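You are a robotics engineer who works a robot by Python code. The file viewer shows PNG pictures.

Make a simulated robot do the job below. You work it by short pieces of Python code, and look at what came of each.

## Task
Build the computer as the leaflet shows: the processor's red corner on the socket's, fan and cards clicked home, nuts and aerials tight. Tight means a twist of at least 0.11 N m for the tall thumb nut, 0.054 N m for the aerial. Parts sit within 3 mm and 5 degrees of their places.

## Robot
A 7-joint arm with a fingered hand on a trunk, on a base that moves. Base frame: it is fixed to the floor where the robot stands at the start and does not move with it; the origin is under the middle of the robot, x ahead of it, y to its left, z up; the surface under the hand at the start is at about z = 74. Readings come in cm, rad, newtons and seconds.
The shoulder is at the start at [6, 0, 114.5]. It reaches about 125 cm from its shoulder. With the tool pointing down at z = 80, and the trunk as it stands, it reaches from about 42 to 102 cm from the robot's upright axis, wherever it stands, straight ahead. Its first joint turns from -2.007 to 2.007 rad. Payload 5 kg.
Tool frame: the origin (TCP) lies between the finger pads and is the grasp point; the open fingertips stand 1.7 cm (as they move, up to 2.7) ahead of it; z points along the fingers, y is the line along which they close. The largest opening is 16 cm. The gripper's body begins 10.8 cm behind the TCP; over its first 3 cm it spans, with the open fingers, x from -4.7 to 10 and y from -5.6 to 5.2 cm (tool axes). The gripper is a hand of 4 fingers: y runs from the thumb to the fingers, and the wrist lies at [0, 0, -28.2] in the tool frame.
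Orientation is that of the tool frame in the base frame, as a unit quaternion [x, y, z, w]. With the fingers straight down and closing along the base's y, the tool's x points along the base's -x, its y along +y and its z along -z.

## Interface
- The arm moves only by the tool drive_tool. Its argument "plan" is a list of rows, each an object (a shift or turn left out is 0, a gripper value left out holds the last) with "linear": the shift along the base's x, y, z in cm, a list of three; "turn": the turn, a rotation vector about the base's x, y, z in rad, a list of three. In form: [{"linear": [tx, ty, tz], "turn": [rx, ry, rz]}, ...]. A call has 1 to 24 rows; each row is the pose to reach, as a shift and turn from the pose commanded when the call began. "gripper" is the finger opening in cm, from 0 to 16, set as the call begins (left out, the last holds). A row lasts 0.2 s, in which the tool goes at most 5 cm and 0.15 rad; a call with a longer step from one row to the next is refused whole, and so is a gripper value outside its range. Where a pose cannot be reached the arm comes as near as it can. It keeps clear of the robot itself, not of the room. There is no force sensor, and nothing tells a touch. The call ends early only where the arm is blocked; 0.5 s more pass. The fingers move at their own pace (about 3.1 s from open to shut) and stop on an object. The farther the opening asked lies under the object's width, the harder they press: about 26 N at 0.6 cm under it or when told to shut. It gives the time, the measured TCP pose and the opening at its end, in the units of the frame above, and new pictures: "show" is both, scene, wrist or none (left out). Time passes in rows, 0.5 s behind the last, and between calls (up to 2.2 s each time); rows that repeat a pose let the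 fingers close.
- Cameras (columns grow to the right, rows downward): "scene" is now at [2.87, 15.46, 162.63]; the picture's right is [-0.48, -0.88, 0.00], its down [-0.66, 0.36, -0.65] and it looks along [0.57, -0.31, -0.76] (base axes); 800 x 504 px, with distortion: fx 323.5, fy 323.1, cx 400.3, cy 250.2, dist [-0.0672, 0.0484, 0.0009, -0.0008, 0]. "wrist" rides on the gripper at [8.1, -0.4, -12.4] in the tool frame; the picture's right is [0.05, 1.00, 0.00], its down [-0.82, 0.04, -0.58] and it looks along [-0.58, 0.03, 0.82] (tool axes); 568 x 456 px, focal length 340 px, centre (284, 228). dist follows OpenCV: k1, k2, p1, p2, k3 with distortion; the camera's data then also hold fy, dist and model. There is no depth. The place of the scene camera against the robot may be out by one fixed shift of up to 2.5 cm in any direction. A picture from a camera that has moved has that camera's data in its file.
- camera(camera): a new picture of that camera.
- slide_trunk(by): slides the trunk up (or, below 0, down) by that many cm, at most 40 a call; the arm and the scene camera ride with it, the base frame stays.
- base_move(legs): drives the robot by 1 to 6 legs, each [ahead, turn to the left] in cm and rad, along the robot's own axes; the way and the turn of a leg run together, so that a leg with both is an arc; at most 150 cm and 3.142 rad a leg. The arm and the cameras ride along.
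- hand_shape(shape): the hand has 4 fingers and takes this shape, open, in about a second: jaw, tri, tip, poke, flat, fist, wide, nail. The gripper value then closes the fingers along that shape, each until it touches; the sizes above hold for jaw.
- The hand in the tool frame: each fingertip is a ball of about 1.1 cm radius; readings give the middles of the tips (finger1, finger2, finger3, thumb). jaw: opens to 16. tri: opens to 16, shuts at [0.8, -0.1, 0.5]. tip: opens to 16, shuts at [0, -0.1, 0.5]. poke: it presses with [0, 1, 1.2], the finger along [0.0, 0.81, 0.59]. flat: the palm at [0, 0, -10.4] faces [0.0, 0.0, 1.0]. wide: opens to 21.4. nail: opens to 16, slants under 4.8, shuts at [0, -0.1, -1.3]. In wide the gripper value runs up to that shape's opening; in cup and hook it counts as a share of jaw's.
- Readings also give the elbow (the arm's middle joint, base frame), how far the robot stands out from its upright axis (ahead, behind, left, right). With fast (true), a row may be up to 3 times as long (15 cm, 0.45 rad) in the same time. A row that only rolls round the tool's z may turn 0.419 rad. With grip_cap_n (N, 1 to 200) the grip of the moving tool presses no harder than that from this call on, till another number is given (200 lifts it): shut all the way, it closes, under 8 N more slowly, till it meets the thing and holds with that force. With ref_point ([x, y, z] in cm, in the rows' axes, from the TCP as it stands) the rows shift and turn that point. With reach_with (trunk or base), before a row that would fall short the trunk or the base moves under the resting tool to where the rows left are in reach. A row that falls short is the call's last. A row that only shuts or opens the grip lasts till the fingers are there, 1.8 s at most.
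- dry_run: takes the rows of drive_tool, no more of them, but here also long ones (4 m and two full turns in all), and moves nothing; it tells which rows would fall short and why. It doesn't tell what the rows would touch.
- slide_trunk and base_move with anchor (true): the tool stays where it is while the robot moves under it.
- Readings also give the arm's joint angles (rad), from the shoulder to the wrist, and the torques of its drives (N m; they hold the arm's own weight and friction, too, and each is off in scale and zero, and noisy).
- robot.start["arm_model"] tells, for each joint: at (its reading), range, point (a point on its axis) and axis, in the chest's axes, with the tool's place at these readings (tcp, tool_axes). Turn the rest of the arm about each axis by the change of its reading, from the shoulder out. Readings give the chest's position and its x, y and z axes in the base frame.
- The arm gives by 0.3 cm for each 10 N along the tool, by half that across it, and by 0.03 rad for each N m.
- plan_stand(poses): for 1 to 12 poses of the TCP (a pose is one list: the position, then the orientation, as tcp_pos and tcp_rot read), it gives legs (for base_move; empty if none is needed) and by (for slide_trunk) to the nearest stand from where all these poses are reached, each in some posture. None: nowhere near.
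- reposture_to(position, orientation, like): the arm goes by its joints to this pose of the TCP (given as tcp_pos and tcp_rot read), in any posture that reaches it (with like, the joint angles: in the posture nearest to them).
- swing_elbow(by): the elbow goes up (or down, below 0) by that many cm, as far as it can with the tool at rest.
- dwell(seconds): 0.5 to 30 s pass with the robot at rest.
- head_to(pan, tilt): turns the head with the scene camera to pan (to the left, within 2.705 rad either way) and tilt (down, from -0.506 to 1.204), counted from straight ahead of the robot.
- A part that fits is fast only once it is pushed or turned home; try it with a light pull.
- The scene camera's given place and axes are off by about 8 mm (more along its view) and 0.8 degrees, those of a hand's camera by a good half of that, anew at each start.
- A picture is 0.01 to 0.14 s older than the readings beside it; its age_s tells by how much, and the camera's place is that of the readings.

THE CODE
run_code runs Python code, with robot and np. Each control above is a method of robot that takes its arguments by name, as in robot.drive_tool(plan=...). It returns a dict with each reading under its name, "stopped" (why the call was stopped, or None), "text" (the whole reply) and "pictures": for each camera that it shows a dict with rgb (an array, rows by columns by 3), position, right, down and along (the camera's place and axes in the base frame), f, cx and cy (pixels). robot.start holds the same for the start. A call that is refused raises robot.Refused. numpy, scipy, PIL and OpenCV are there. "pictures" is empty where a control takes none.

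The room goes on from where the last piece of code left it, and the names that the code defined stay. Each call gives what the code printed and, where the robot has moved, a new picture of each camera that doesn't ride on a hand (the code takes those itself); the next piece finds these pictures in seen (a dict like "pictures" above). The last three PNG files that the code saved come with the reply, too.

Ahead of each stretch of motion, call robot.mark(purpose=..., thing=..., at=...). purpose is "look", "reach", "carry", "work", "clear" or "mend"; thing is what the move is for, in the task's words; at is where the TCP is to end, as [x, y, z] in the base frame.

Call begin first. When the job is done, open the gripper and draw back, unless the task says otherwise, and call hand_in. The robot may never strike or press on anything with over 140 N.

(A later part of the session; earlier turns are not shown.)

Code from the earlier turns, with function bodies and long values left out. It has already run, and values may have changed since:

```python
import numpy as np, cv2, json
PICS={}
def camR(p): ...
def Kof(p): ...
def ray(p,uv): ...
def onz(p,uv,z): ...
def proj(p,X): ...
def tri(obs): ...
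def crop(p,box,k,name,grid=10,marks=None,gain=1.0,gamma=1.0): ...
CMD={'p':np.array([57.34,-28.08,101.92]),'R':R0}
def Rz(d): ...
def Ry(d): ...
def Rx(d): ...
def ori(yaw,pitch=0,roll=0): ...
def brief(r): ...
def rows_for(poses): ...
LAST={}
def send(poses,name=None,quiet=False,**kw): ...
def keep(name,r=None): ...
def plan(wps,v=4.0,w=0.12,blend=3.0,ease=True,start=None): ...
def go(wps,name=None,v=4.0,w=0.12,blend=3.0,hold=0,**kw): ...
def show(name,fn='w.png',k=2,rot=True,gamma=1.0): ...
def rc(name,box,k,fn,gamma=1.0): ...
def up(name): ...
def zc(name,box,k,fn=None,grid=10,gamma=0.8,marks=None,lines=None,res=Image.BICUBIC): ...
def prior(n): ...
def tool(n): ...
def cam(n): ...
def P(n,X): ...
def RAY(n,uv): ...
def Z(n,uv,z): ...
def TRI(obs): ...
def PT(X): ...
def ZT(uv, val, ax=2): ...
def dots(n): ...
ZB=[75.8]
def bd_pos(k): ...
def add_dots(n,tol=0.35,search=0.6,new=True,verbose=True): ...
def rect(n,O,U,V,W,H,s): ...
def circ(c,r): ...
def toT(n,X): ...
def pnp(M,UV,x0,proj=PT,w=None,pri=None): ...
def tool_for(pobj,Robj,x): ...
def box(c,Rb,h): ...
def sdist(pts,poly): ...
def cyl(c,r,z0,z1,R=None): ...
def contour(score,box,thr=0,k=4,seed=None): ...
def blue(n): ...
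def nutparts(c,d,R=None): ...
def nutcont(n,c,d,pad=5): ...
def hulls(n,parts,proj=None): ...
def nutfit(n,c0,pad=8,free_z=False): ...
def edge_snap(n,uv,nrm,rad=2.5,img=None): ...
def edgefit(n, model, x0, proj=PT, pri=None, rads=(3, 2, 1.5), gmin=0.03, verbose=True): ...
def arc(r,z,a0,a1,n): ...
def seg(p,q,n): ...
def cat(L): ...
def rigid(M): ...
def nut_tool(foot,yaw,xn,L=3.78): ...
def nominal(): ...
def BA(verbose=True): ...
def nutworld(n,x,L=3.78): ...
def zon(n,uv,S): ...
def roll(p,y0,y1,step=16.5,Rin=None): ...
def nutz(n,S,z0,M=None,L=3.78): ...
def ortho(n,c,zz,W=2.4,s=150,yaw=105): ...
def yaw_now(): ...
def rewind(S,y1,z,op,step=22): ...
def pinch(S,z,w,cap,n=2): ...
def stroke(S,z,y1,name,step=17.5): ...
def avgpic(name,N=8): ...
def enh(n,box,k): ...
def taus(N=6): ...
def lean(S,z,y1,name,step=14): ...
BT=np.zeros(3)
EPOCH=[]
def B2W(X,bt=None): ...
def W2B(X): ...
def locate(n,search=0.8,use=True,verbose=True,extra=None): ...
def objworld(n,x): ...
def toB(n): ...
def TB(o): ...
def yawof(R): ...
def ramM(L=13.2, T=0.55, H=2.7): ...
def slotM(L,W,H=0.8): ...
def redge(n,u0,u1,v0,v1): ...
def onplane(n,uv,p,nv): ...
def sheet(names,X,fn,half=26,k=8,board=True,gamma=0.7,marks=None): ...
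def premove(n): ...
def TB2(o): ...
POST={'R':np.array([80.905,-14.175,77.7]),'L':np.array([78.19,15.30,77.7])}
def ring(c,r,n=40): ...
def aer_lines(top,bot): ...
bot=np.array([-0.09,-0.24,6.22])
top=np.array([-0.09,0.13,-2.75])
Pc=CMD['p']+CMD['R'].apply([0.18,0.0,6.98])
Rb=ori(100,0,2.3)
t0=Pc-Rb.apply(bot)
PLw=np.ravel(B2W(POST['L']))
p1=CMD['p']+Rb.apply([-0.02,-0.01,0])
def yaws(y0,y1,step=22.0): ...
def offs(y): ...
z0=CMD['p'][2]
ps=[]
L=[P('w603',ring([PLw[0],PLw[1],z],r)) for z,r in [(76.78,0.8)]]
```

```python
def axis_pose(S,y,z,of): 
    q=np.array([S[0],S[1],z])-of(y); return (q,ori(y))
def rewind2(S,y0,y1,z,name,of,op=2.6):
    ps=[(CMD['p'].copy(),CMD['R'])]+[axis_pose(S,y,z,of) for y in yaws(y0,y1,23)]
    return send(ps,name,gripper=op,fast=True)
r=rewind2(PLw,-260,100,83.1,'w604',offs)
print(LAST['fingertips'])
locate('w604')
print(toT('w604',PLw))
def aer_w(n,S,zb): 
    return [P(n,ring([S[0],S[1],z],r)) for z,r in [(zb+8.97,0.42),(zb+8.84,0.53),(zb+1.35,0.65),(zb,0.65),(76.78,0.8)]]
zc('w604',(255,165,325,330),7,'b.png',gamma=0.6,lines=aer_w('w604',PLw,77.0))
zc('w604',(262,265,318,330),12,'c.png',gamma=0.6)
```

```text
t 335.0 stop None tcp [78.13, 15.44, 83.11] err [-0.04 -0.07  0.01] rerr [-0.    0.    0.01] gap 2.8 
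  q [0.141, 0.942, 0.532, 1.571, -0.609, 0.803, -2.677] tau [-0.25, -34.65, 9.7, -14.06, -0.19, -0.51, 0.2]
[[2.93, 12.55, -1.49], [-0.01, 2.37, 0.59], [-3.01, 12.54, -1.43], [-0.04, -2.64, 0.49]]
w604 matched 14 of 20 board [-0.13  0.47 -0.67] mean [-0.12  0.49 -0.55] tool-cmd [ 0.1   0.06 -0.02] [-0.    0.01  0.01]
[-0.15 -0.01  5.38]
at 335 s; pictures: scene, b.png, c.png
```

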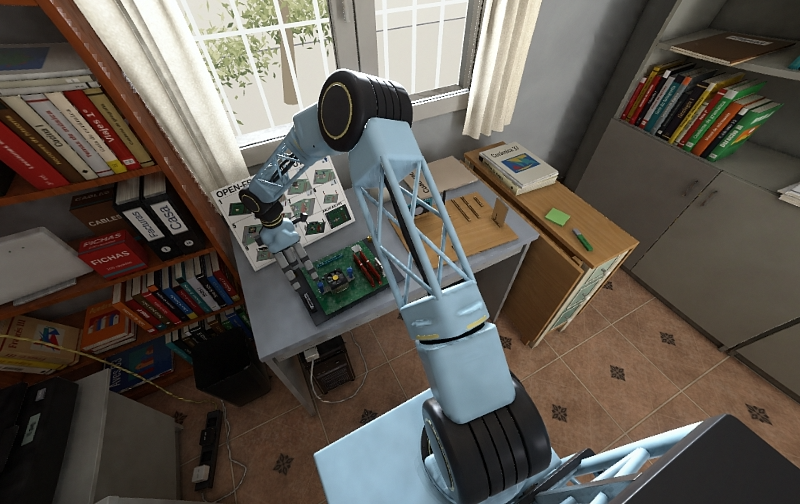

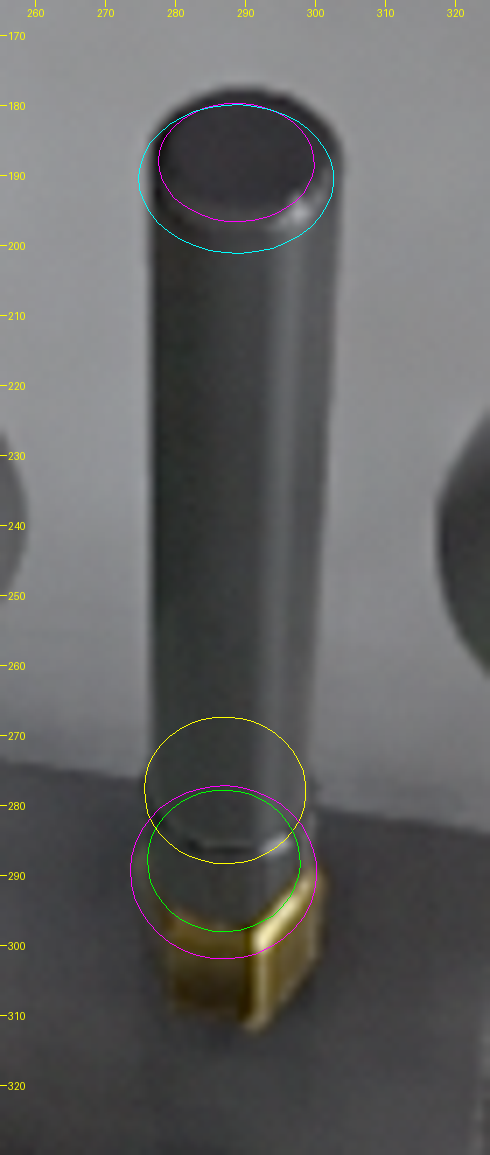

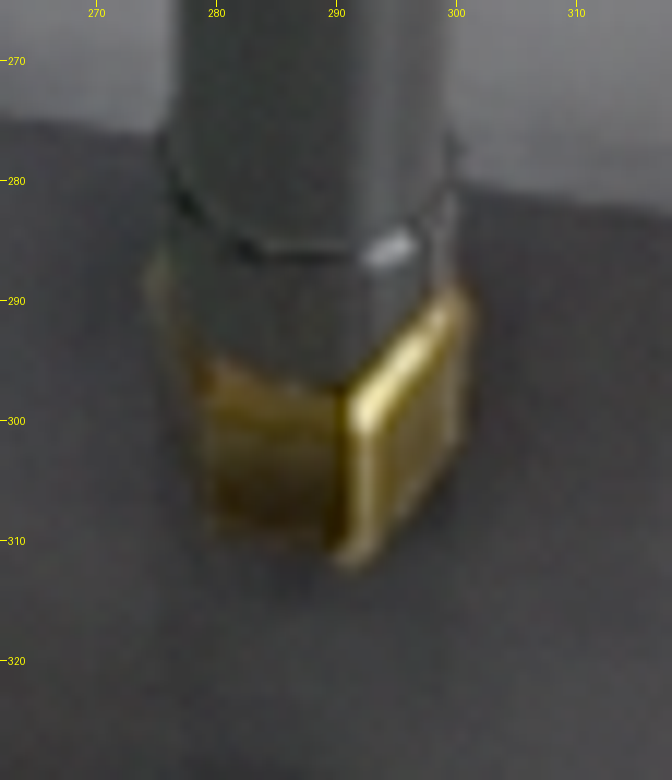

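```python
def offs(y): return np.array([0.08,np.interp(y,[-260,100],[0.02,0.06]),0])
def stroke2(S,y0,y1,z,name,of,cap=14,dz=0.1,slow=False):
    a=axis_pose(S,y0,z,of)
    r=send([a]*3,None,gripper=0.0,grip_cap_n=cap,quiet=True)
    print('pinch gap',r['finger_gap'],'tau7',r['joint torques'][6])
    ys=list(yaws(y0,y1+(8 if slow else 0),22))+([y1+4,y1+1.5,y1] if slow else [])
    ps=[axis_pose(S,y,z-dz*(y0-y)/360,of) for y in ys]
    return send(ps,name,fast=True)
def aerview(n,S,zb,fn='b.png'):
    locate(n); print('post in tool',toT(n,S))
    zc(n,(255,165,325,330),7,fn,gamma=0.6,lines=aer_w(n,S,zb))
r=stroke2(PLw,100,-260,83.1,'w605',offs)
print(LAST['fingertips'])
aerview('w605',PLw,77.0)
zc('w605',(262,265,318,330),12,'c.png',gamma=0.6)
```

```text
pinch gap 1.04 tau7 0.12
t 340.2 stop None tcp [78.16, 15.7, 83.03] err [0.02 0.01 0.03] rerr [ 0.  0. -0.] gap 1.01 
  q [-0.761, 1.079, -0.866, 1.573, 0.956, 0.965, 2.539] tau [-0.81, -33.87, -14.73, -12.21, -0.05, 0.21, 0.23]
[[3.05, 9.7, 0.45], [0.06, 1.39, 0.52], [-2.96, 9.81, 0.31], [-0.03, -1.72, 0.27]]
w605 matched 13 of 16 board [-0.11  0.49 -0.53] mean [-0.12  0.49 -0.55] tool-cmd [0.12 0.06 0.07] [ 0.  0. -0.]
post in tool [0.04 0.02 5.37]
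at 340 s; pictures: scene, b.png, c.png
```

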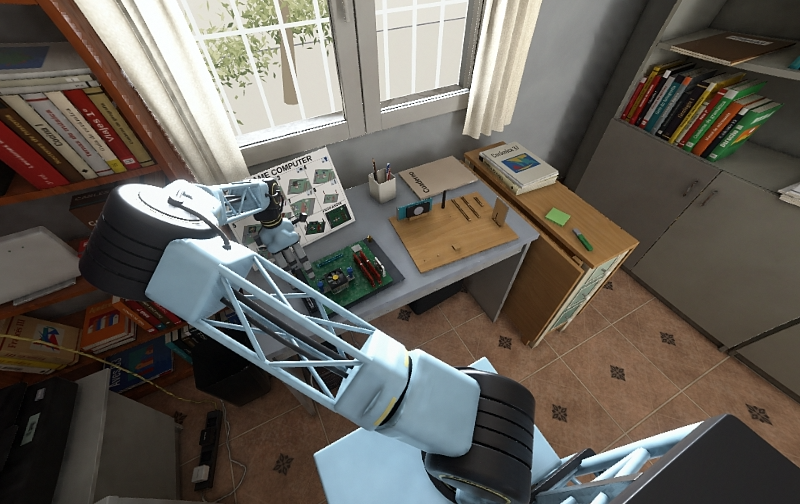

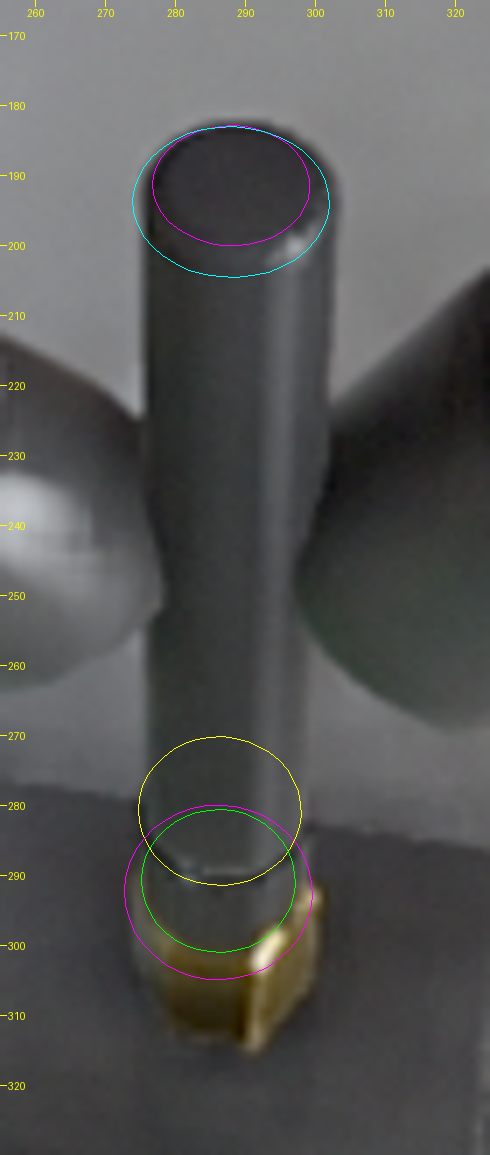

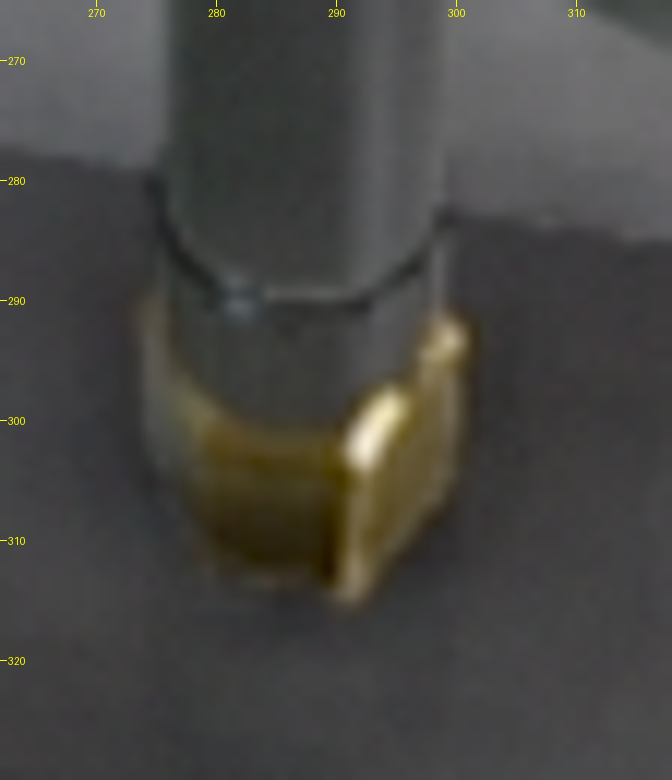

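```python
r=rewind2(PLw,-260,100,83.0,'w606',offs)
aerview('w606',PLw,77.0,'a.png')
r=stroke2(PLw,100,-260,83.0,'w607',offs)
print(LAST['fingertips'])
aerview('w607',PLw,76.9)
zc('w607',(262,265,318,330),12,'c.png',gamma=0.6)
```

```text
t 345.3 stop None tcp [78.1, 15.68, 83.06] err [-0.04  0.03  0.06] rerr [-0. -0.  0.] gap 2.62 
  q [0.127, 0.934, 0.515, 1.578, -0.597, 0.792, -2.676] tau [-0.32, -34.23, 9.29, -14.35, -0.18, -0.49, 0.15]
w606 matched 14 of 19 board [-0.15  0.51 -0.59] mean [-0.12  0.49 -0.55] tool-cmd [0.04 0.06 0.07] [-0.  0.  0.]
post in tool [-0.01 -0.04  5.37]
pinch gap 0.74 tau7 0.17
t 351.5 stop None tcp [78.13, 15.78, 83.02] err [-0.01  0.09  0.12] rerr [-0. -0. -0.] gap 0.72 
  q [-0.768, 1.086, -0.874, 1.574, 0.97, 0.962, 2.531] tau [-0.91, -33.99, -15.55, -12.77, 0.03, -0.23, 0.16]
[[2.98, 9.43, 0.34], [-0.03, 1.44, 0.62], [-3.0, 9.54, 0.41], [-0.01, -1.48, 0.43]]
w607 matched 13 of 17 board [-0.15  0.45 -0.56] mean [-0.12  0.49 -0.55] tool-cmd [0.12 0.16 0.08] [-0. -0. -0.]
post in tool [0.12 0.08 5.28]
at 351 s; pictures: scene, a.png, b.png, c.png
```

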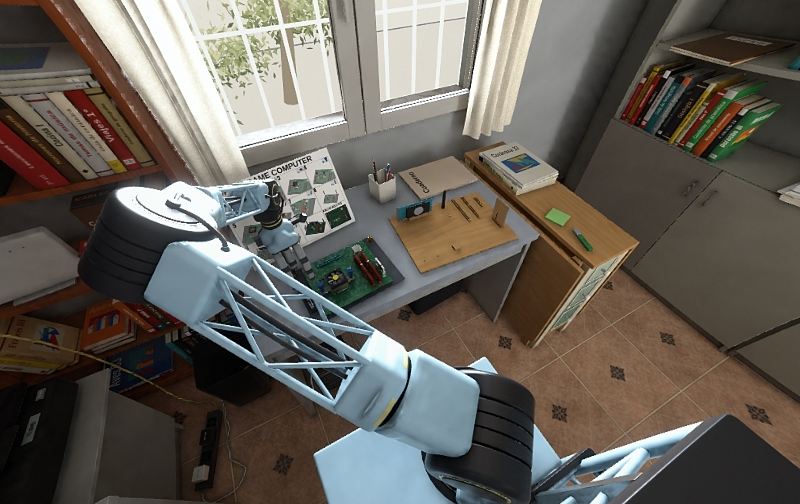

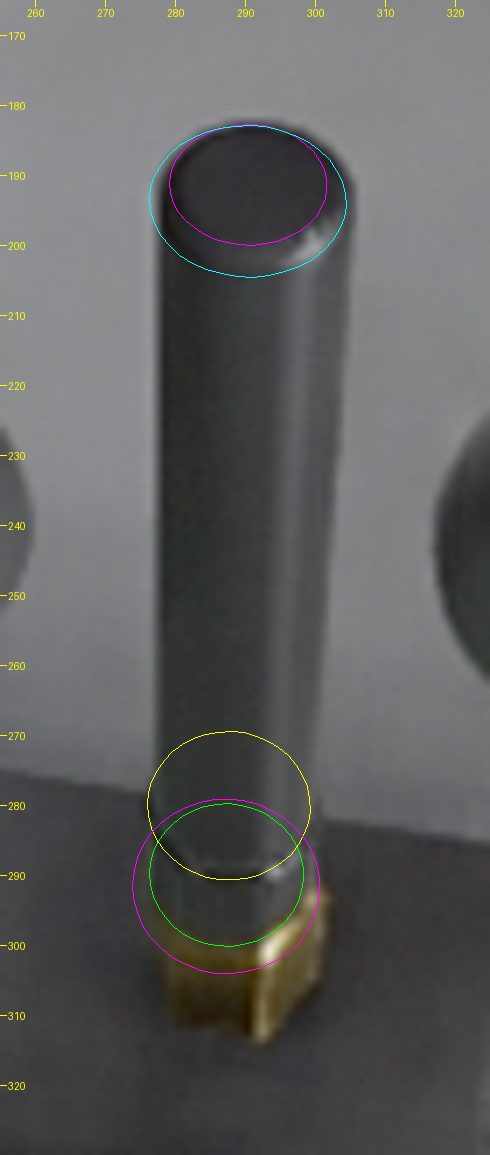

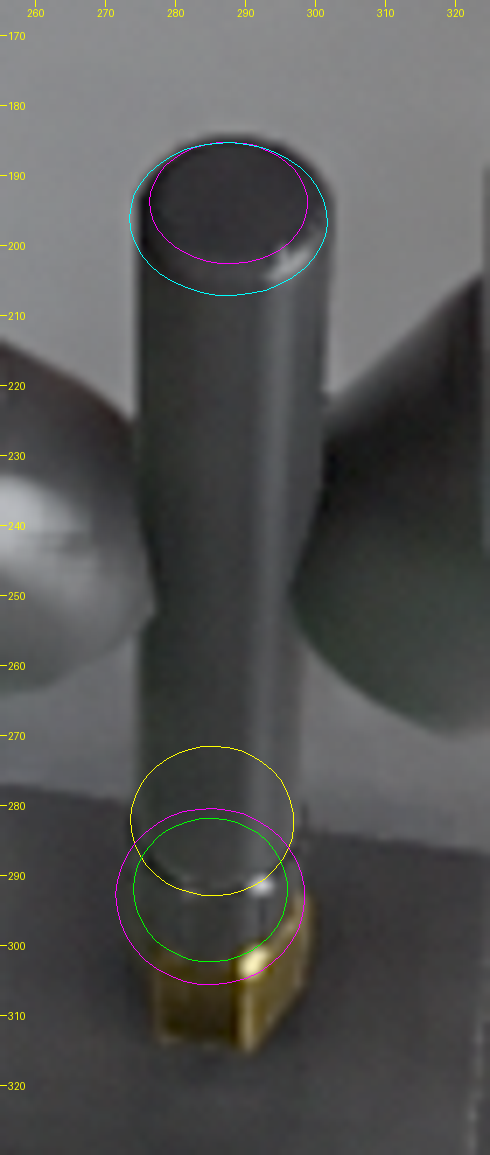

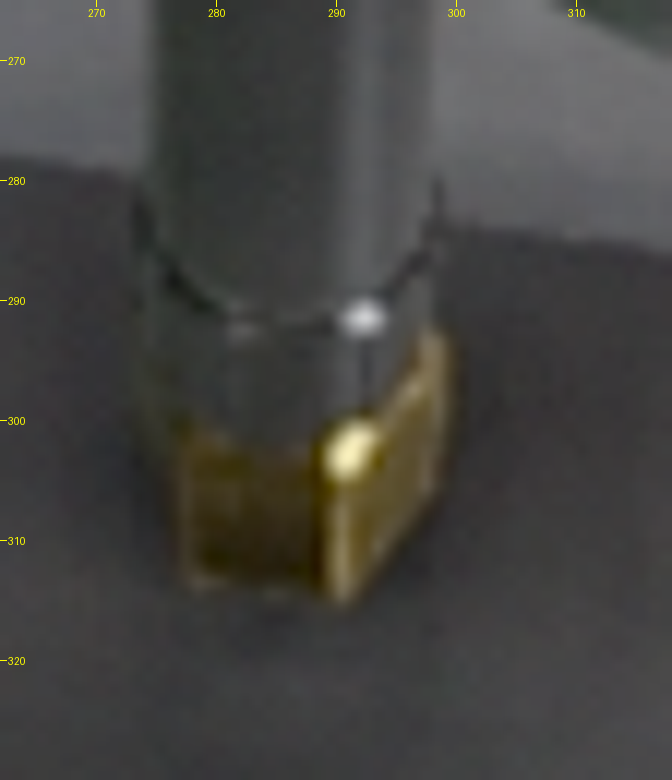

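```python
from scipy.ndimage import map_coordinates
def topz(n,S):
    im=np.rot90(PICS[n]['rgb'],2).astype(float).mean(2)
    def far(zb):
        Q=P(n,ring([S[0],S[1],zb+8.9],0.48,200)); i=Q[:,1].argmin(); return Q[i]
    u,v=far(76.9)
    vs=np.arange(v-9,v+9,0.1); pr=np.mean([map_coordinates(im,[vs-0.5,np.full_like(vs,u+du-0.5)],order=1) for du in (-1,0,1,2,3)],axis=0)
    mid=(pr[:25].mean()+pr[-25:].mean())/2; i=np.argmax((pr-mid)*np.sign(pr[0]-mid)<0); ve=vs[i]
    s=(far(77.0)[1]-v)/0.1
    return round(76.9+(ve-v)/s,3)
print([ (n,topz(n,PLw)) for n in ['w602','w603','w604','w605','w606','w607']])
r=rewind2(PLw,-260,100,82.9,'w608',offs)
locate('w608'); print(topz('w608',PLw))
r=stroke2(PLw,100,-260,82.9,'w609',offs,slow=True)
print(LAST['fingertips'])
aerview('w609',PLw,76.8); print(topz('w609',PLw))
zc('w609',(262,265,318,330),12,'c.png',gamma=0.6)
```

```text
[('w602', np.float64(77.227)), ('w603', np.float64(77.133)), ('w604', np.float64(77.134)), ('w605', np.float64(77.037)), ('w606', np.float64(77.027)), ('w607', np.float64(76.957))]
t 356.8 stop None tcp [78.09, 15.6, 82.91] err [-0.05 -0.05  0.01] rerr [-0.   -0.    0.01] gap 2.63 
  q [0.127, 0.937, 0.513, 1.574, -0.593, 0.792, -2.686] tau [0.68, -34.74, 8.7, -14.31, -0.27, -0.38, 0.18]
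w608 matched 14 of 19 board [-0.07  0.56 -0.58] mean [-0.12  0.49 -0.55] tool-cmd [ 0.08 -0.01  0.06] [-0.    0.    0.01]
76.957
pinch gap 0.86 tau7 0.16
t 363.4 stop None tcp [78.37, 14.98, 82.98] err [ 0.23 -0.71  0.18] rerr [-0. -0. -0.] gap 0.0 
  q [-0.759, 1.086, -0.876, 1.576, 0.97, 0.962, 2.524] tau [-10.18, -35.56, -3.16, -17.61, 2.51, 2.01, 0.49]
[[3.05, 10.31, 0.12], [-0.03, 0.64, 0.52], [-2.97, 9.41, 0.41], [-0.03, -0.83, 0.23]]
w609 matched 2 of 17 board [-0.87  0.45  0.47] mean [-0.12  0.49 -0.55] tool-cmd [ 1.3  -0.86  0.14] [-0.   -0.   -0.02]
post in tool [-1.07  1.09  5.24]
76.911
at 363 s; pictures: scene, b.png, c.png
```

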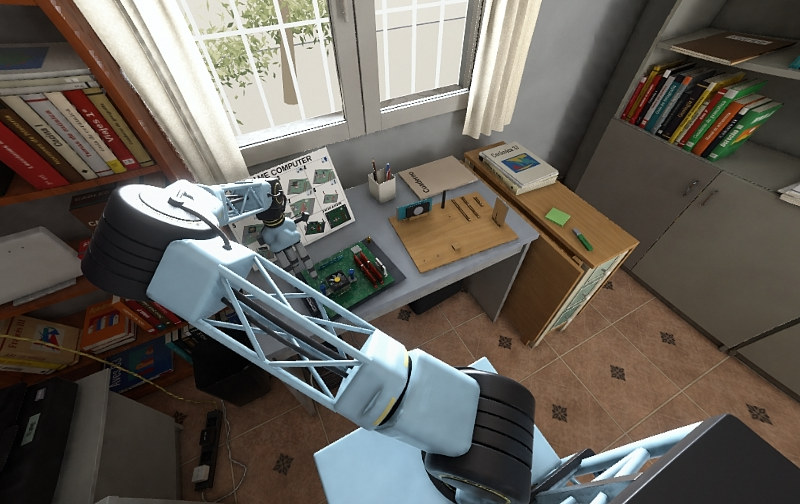

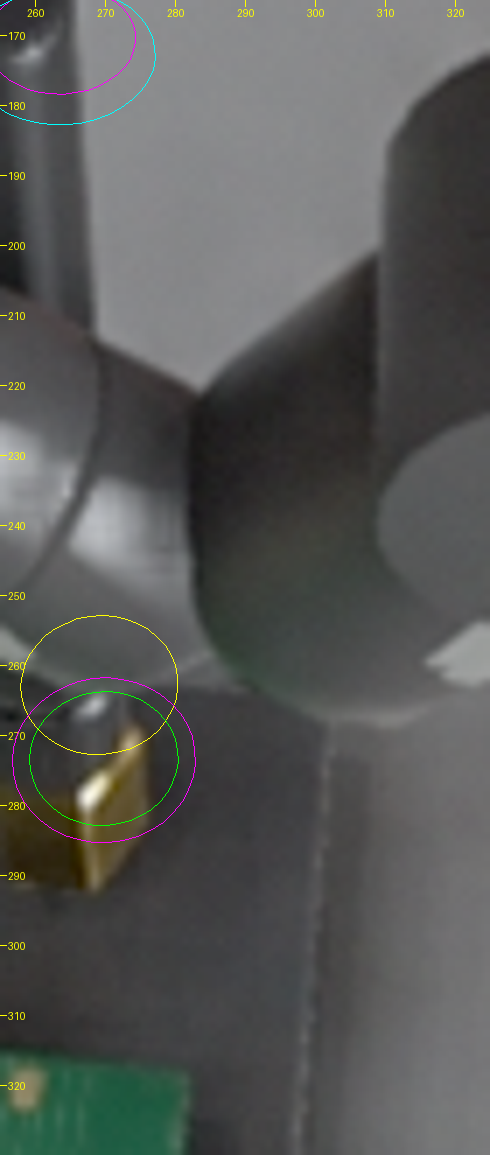

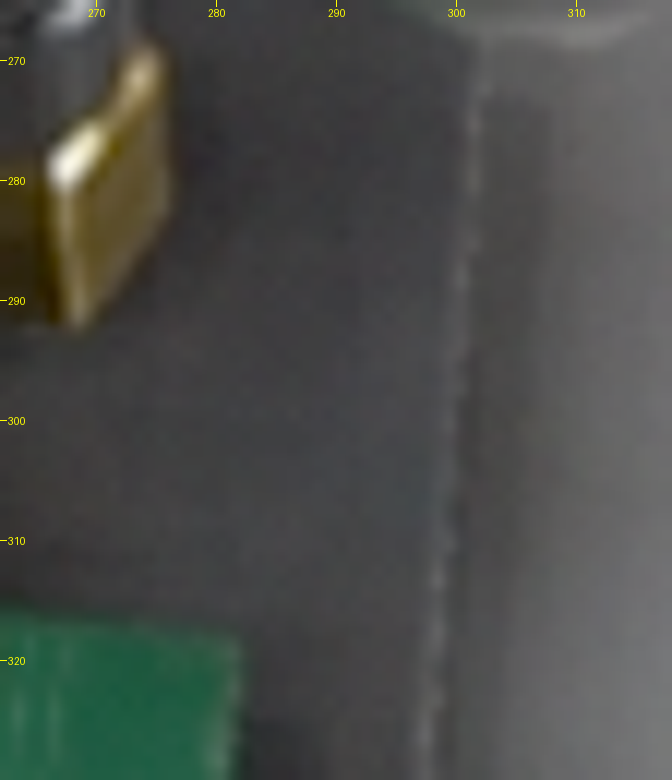

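```python
show('w609','a.png',gamma=0.7); show('w607','b.png',gamma=0.7)
print(CMD['p'],yawof(CMD['R']),BT)
print(PICS['w609']['tcp'], PICS['w607']['tcp'])
```

```text
[78.14 15.69 82.8 ] -260.0 [-0.12  0.49 -0.55]
[78.37 14.98 82.98] [78.13 15.78 83.02]
at 363 s; pictures: a.png, b.png
```

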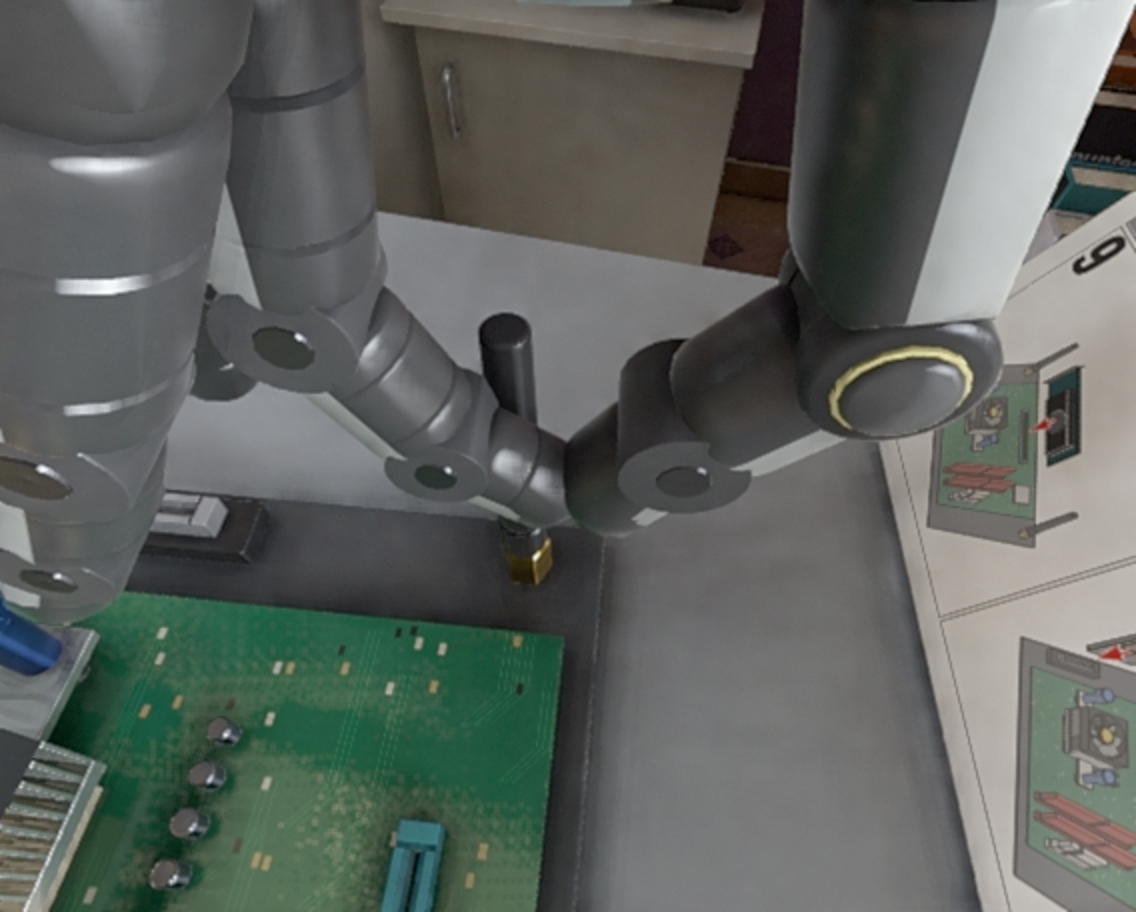

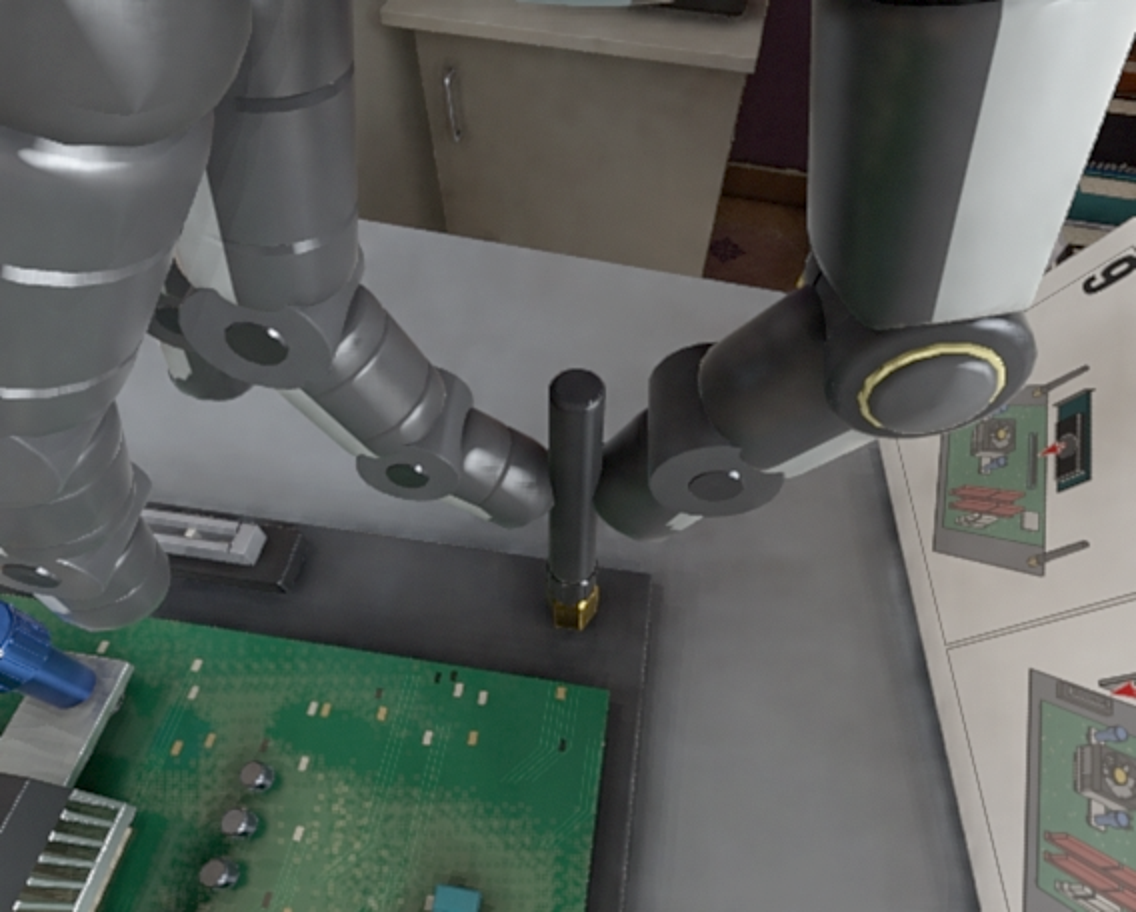

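```python
Rc=CMD['R']; p1=CMD['p']+Rc.apply([1.05,-0.1,0])
robot.mark(purpose='mend',thing='first aerial',at=list(p1))
r=send([(CMD['p']+Rc.apply([0.6,-0.05,0]),Rc),(p1,Rc)],'w610')
r=send([(p1,Rc)],'w611',gripper=4.4)
print(LAST['fingertips'])
show('w611','a.png',gamma=0.7)
BTold=BT.copy(); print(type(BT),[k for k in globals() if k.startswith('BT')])
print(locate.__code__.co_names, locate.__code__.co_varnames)
```

```text
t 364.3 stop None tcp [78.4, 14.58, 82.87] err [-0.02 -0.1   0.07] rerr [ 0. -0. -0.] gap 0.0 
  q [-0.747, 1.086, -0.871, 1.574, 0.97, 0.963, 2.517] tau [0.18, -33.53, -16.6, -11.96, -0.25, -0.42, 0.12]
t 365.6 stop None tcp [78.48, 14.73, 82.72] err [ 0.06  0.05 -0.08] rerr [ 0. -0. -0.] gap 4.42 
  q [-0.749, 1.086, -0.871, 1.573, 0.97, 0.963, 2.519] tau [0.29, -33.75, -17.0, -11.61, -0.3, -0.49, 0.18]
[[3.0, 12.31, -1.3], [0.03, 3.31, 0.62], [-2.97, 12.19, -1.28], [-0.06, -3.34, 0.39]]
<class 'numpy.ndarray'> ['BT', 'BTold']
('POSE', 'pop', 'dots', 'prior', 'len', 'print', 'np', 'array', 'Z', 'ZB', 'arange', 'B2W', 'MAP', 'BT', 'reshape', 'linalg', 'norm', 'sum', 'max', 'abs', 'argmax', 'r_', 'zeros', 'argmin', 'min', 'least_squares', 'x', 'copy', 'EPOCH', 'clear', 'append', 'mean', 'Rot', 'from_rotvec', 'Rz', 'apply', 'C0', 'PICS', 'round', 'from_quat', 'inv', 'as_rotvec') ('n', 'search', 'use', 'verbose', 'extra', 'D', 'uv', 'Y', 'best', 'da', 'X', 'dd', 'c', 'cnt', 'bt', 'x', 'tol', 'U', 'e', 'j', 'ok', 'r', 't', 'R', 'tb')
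at 366 s; pictures: scene, a.png
```

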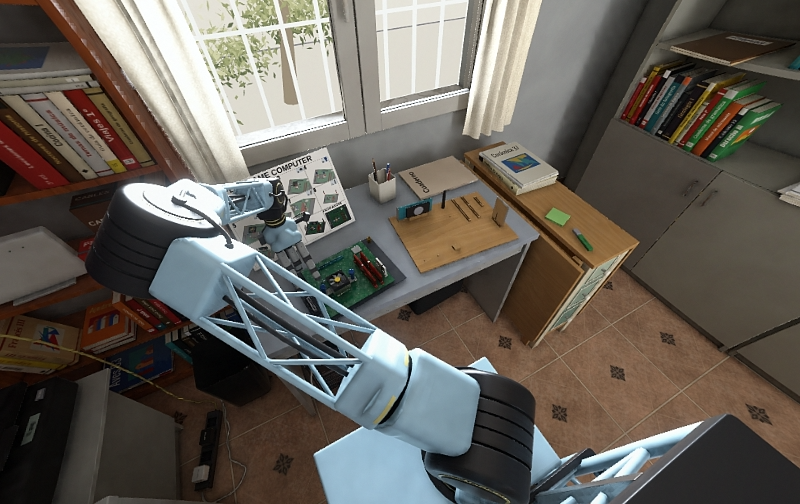

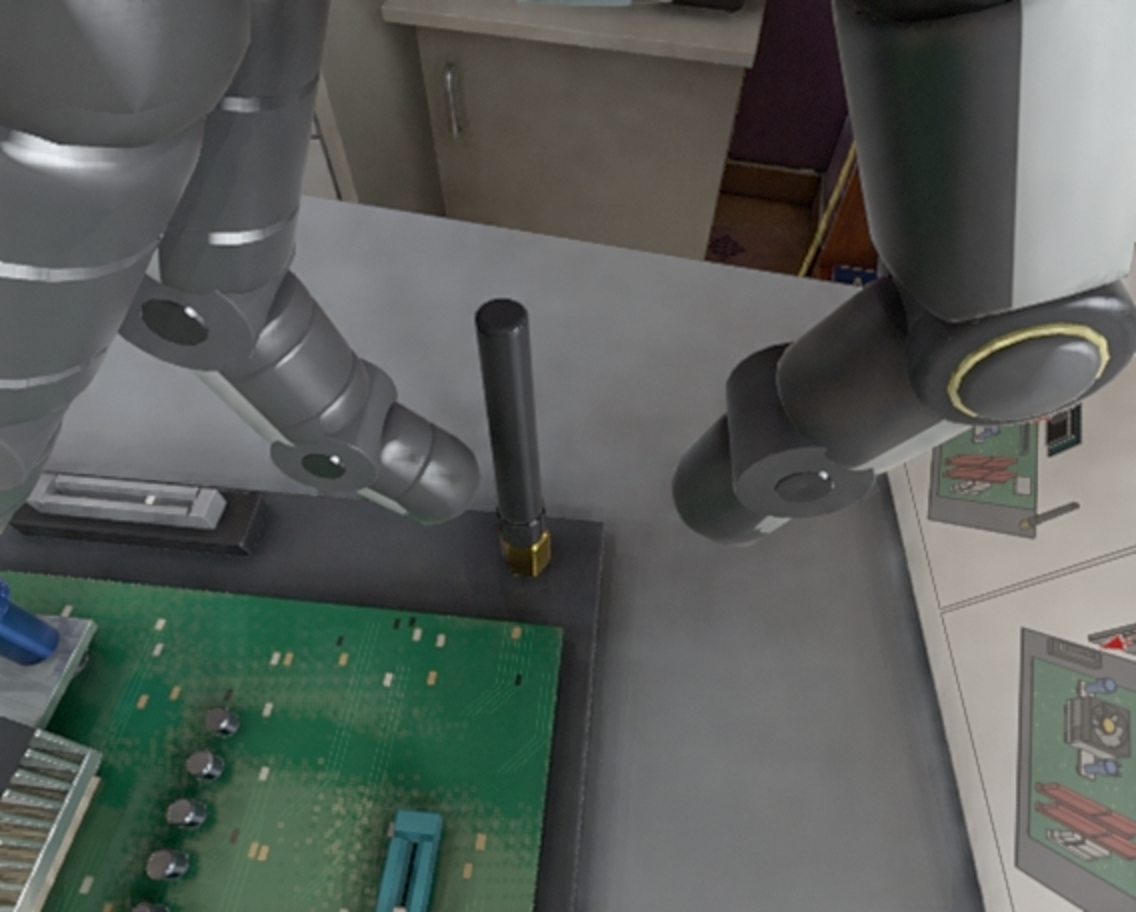

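```python
print(len(EPOCH),np.round(EPOCH[-3:],2))
EPold=list(EPOCH)
# first guess from the post and two board points
hx=Z('w611',(263.0,268.5),76.78); print('post guess',hx)
best=None
def setBT(b):
    global BT
    BT=np.array(b,float); EPOCH.clear()
c1=Z('w611',(281.5,313.7),ZB); c0=np.ravel(W2B(Z('w607',(304.7,344.5),ZB)))
d1=Z('w611',(80,312),ZB); d0=np.ravel(W2B(Z('w607',(98,332.7),ZB)))
da=np.degrees(np.arctan2(*(c1-d1)[[1,0]])-np.arctan2(*(c0-d0)[[1,0]])); print(da)
m0=(c0+d0)/2; m1=(c1+d1)/2
t=m1-np.ravel(B2W(m0,np.array([0,0,da]))); print(t)
setBT([t[0],t[1],da])
for n in ['w611','w610']: print(locate(n))
PLw=np.ravel(B2W(POST['L'])); print(BT,PLw,toT('w611',PLw),topz('w611',PLw))
zc('w611',(225,135,295,300),7,'b.png',gamma=0.6,lines=aer_w('w611',PLw,76.9))
```

```text
31 [[-0.15  0.51 -0.59]
 [-0.15  0.45 -0.56]
 [-0.07  0.56 -0.58]]
post guess [76.86 15.81 76.78]
2.0065049179437207
[-0.91  0.39  0.  ]
w611 matched 14 of 17 board [-0.91  0.4   2.21] mean [-0.91  0.4   2.21] tool-cmd [ 0.15  0.13 -0.03] [ 0.  0. -0.]
[-0.91  0.4   2.21]
w610 matched 14 of 20 board [-1.    0.34  2.24] mean [-0.96  0.37  2.23] tool-cmd [0.11 0.03 0.02] [ 0. -0. -0.]
[-1.    0.34  2.24]
[-0.96  0.37  2.23] [76.63 15.98 77.7 ] [-1.47  1.71  5.07] 76.927
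at 366 s; pictures: b.png
```

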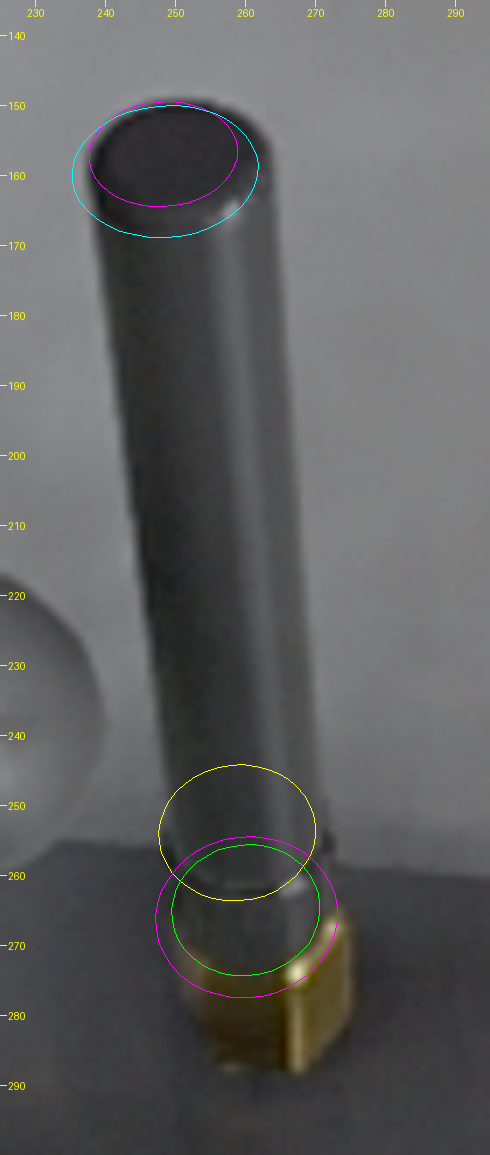

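```python
S=CMD['p']+CMD['R'].apply([-1.47,1.61,0])+offs(-260); print(S,PLw)
S=(S+PLw)/2
p0=CMD['p'].copy(); ps=[]
ys=yaws(-260,-180,18)
for i,y in enumerate(ys):
    f=min(1,(i+1)/3); q,R=axis_pose(S,y,82.8,offs); ps.append((p0+(q-p0)*f,R))
robot.mark(purpose='mend',thing='first aerial',at=list(ps[-1][0]))
r=send(ps,'w612',fast=True)
locate('w612'); PLw=np.ravel(B2W(POST['L'])); print(toT('w612',PLw),topz('w612',PLw))
zc('w612',(255,160,325,330),7,'b.png',gamma=0.6,lines=aer_w('w612',PLw,76.9))
zc('w612',(262,265,318,330),12,'c.png',gamma=0.6)
```

```text
[76.66 15.86 82.8 ] [76.63 15.98 77.7 ]
t 367.4 stop None tcp [76.61, 15.88, 82.83] err [ 0.04 -0.01  0.03] rerr [-0.   -0.    0.01] gap 4.42 
  q [-0.641, 0.953, -0.62, 1.621, 0.712, 0.803, 1.276] tau [0.38, -33.15, -12.53, -13.71, -0.24, -0.5, 0.18]
w612 matched 22 of 24 board [-1.01  0.38  2.31] mean [-0.97  0.37  2.25] tool-cmd [0.21 0.06 0.05] [-0.   -0.    0.01]
[-0.19 -0.06  5.15] 77.345
at 367 s; pictures: scene, b.png, c.png
```

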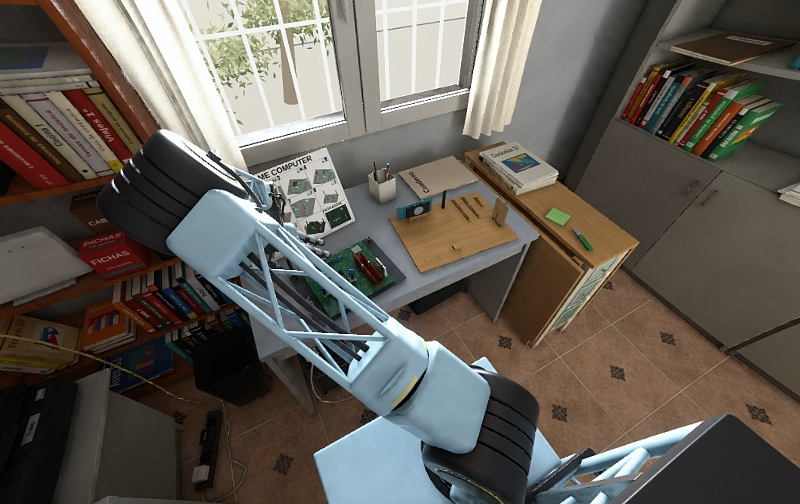

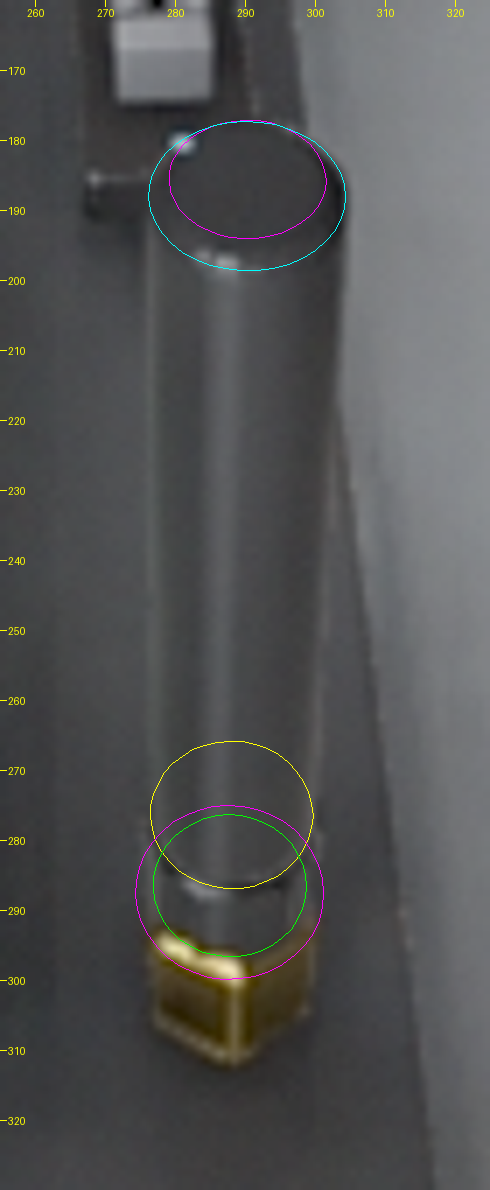

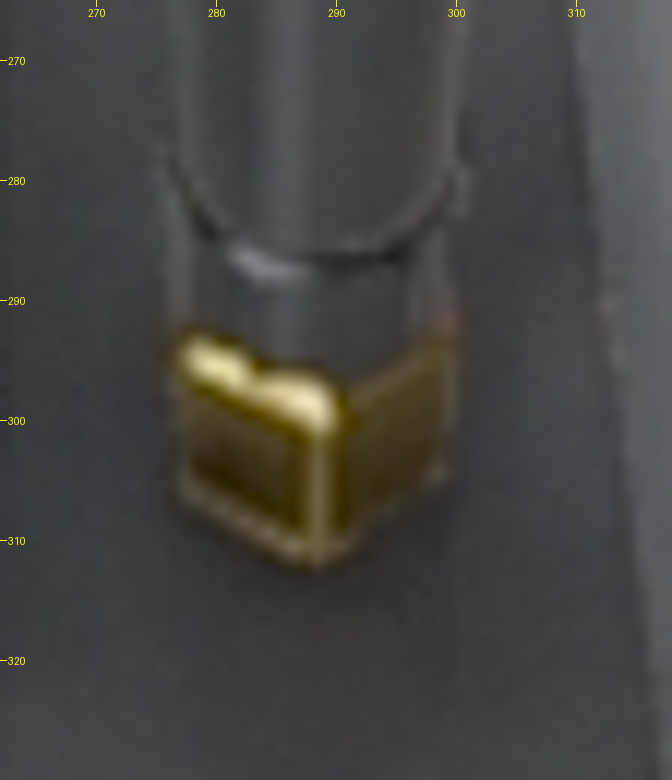

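```python
p1=CMD['p']+CMD['R'].apply([-0.19,-0.06,0])
robot.mark(purpose='work',thing='first aerial',at=list(p1))
r=send([(p1,ori(-180))]*5,'w613',gripper=0.0,grip_cap_n=24)
locate('w613'); print(toT('w613',PLw),LAST['fingertips'])
r=send([(p1,ori(y)) for y in (-185,-193,-200,-205,-208,-210)],'w614')
locate('w614'); print(toT('w614',PLw),LAST['fingertips'])
print([robot.camera(camera='wrist').get('joint torques') for i in range(2)])
print(robot.dwell(seconds=0.5)['joint torques'])
zc('w613',(262,265,318,330),12,'b.png',gamma=0.6)
zc('w614',(262,265,318,330),12,'c.png',gamma=0.6)
```

```text
t 368.9 stop None tcp [76.46, 15.86, 82.92] err [ 0.08 -0.09  0.12] rerr [-0. -0.  0.] gap 1.19 
  q [-0.644, 0.949, -0.621, 1.628, 0.714, 0.801, 1.278] tau [0.14, -33.51, -11.97, -13.45, -0.26, -0.55, 0.16]
w613 matched 18 of 20 board [-0.99  0.41  2.33] mean [-0.98  0.38  2.27] tool-cmd [0.16 0.05 0.12] [-0. -0.  0.]
[0.05 0.   5.22] [[2.95, 12.15, -1.08], [-0.02, 1.51, 0.64], [-3.0, 12.11, -1.21], [0.04, -1.96, 0.39]]
t 370.7 stop None tcp [76.41, 16.02, 82.88] err [0.03 0.07 0.08] rerr [-0.  0. -0.] gap 0.74 
  q [-0.703, 0.988, -0.717, 1.63, 0.817, 0.848, 1.737] tau [0.93, -33.33, -16.15, -15.37, -0.06, -1.72, 0.38]
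w614 matched 16 of 16 board [-0.92  0.39  2.18] mean [-0.97  0.38  2.25] tool-cmd [0.02 0.15 0.04] [-0. -0.  0.]
[ 0.24 -0.02  5.14] [[3.02, 10.06, 0.26], [-0.03, 1.13, 0.63], [-3.04, 10.22, 0.14], [0.02, -1.65, 0.24]]
[None, None]
[1.25, -33.65, -16.01, -15.03, -0.09, -1.8, 0.34]
at 371 s; pictures: scene, b.png, c.png
```

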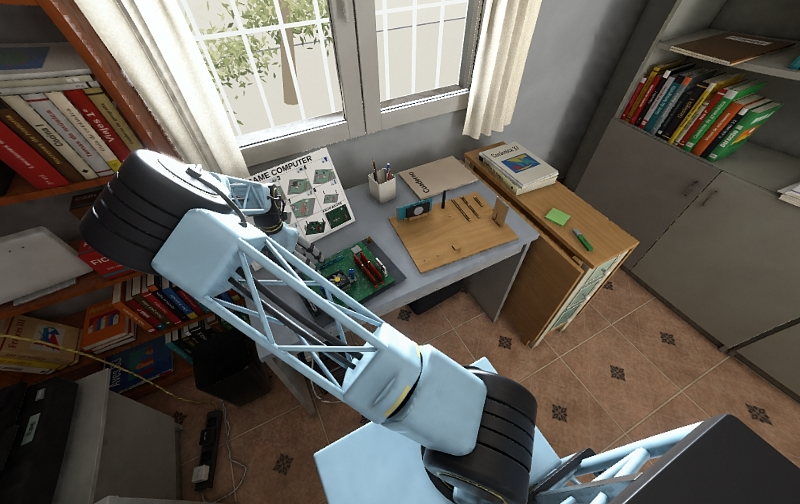

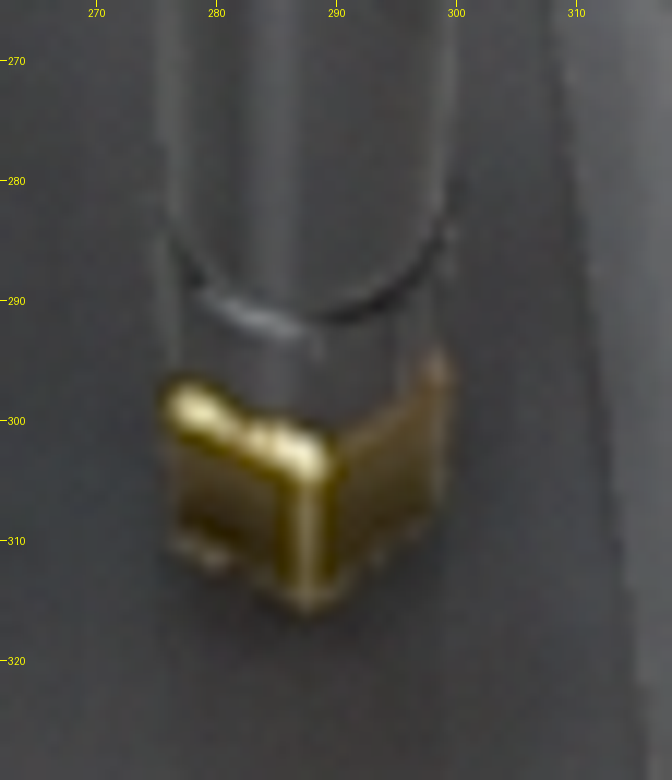

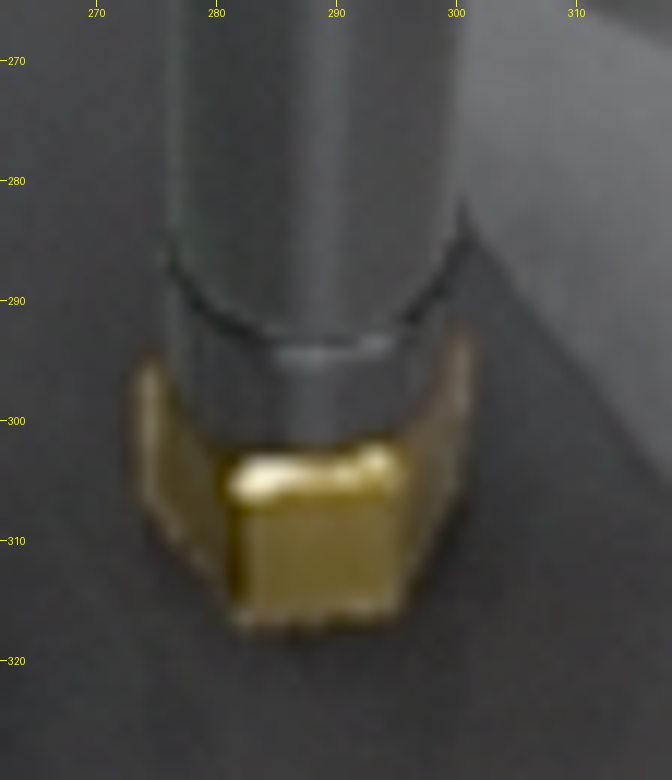

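```python
for uv in [(206,51),(276,63),(302,33)]: print('cup',Z('w98',uv,74))
for uv in [(291,124),(336,126),(289,73),(343,74)]: print('cup0',Z('w0',uv,74),Z('w0',uv,84))
print(TRI({'w0':(341,32),'w3n':(156,0)}))
for uv in [(319,130),(398,18)]: print('book',Z('w98',uv,74))
print('gfx',TRI({'w98':(266,105),'w3n':(247.5,138.5)}),TRI({'w98':(265,183),'w3n':(251,179)}))
show('w46','a.png',gamma=0.7);show('w58','b.png',gamma=0.7);show('w4','c.png',gamma=0.7)
```

```text
cup [ 98.55 -26.64  74.  ]
cup [100.12 -34.46  74.  ]
cup [107.1  -34.03  74.  ]
cup0 [ 99.86 -26.74  74.  ] [ 87.34 -27.13  84.  ]
cup0 [ 99.84 -34.94  74.  ] [ 87.32 -33.31  84.  ]
cup0 [116.24 -25.52  74.  ] [ 99.67 -26.22  84.  ]
cup0 [116.63 -36.84  74.  ] [ 99.97 -34.74  84.  ]
(array([104.63, -34.03,  88.22]), array([0.72, 0.88]))
book [ 92.6  -42.92  74.  ]
book [116.04 -42.66  74.  ]
gfx (array([ 84.23, -42.75,  81.68]), array([0.34, 0.17])) (array([ 83.84, -42.62,  75.47]), array([0.49, 0.28]))
at 371 s; pictures: a.png, b.png, c.png
```

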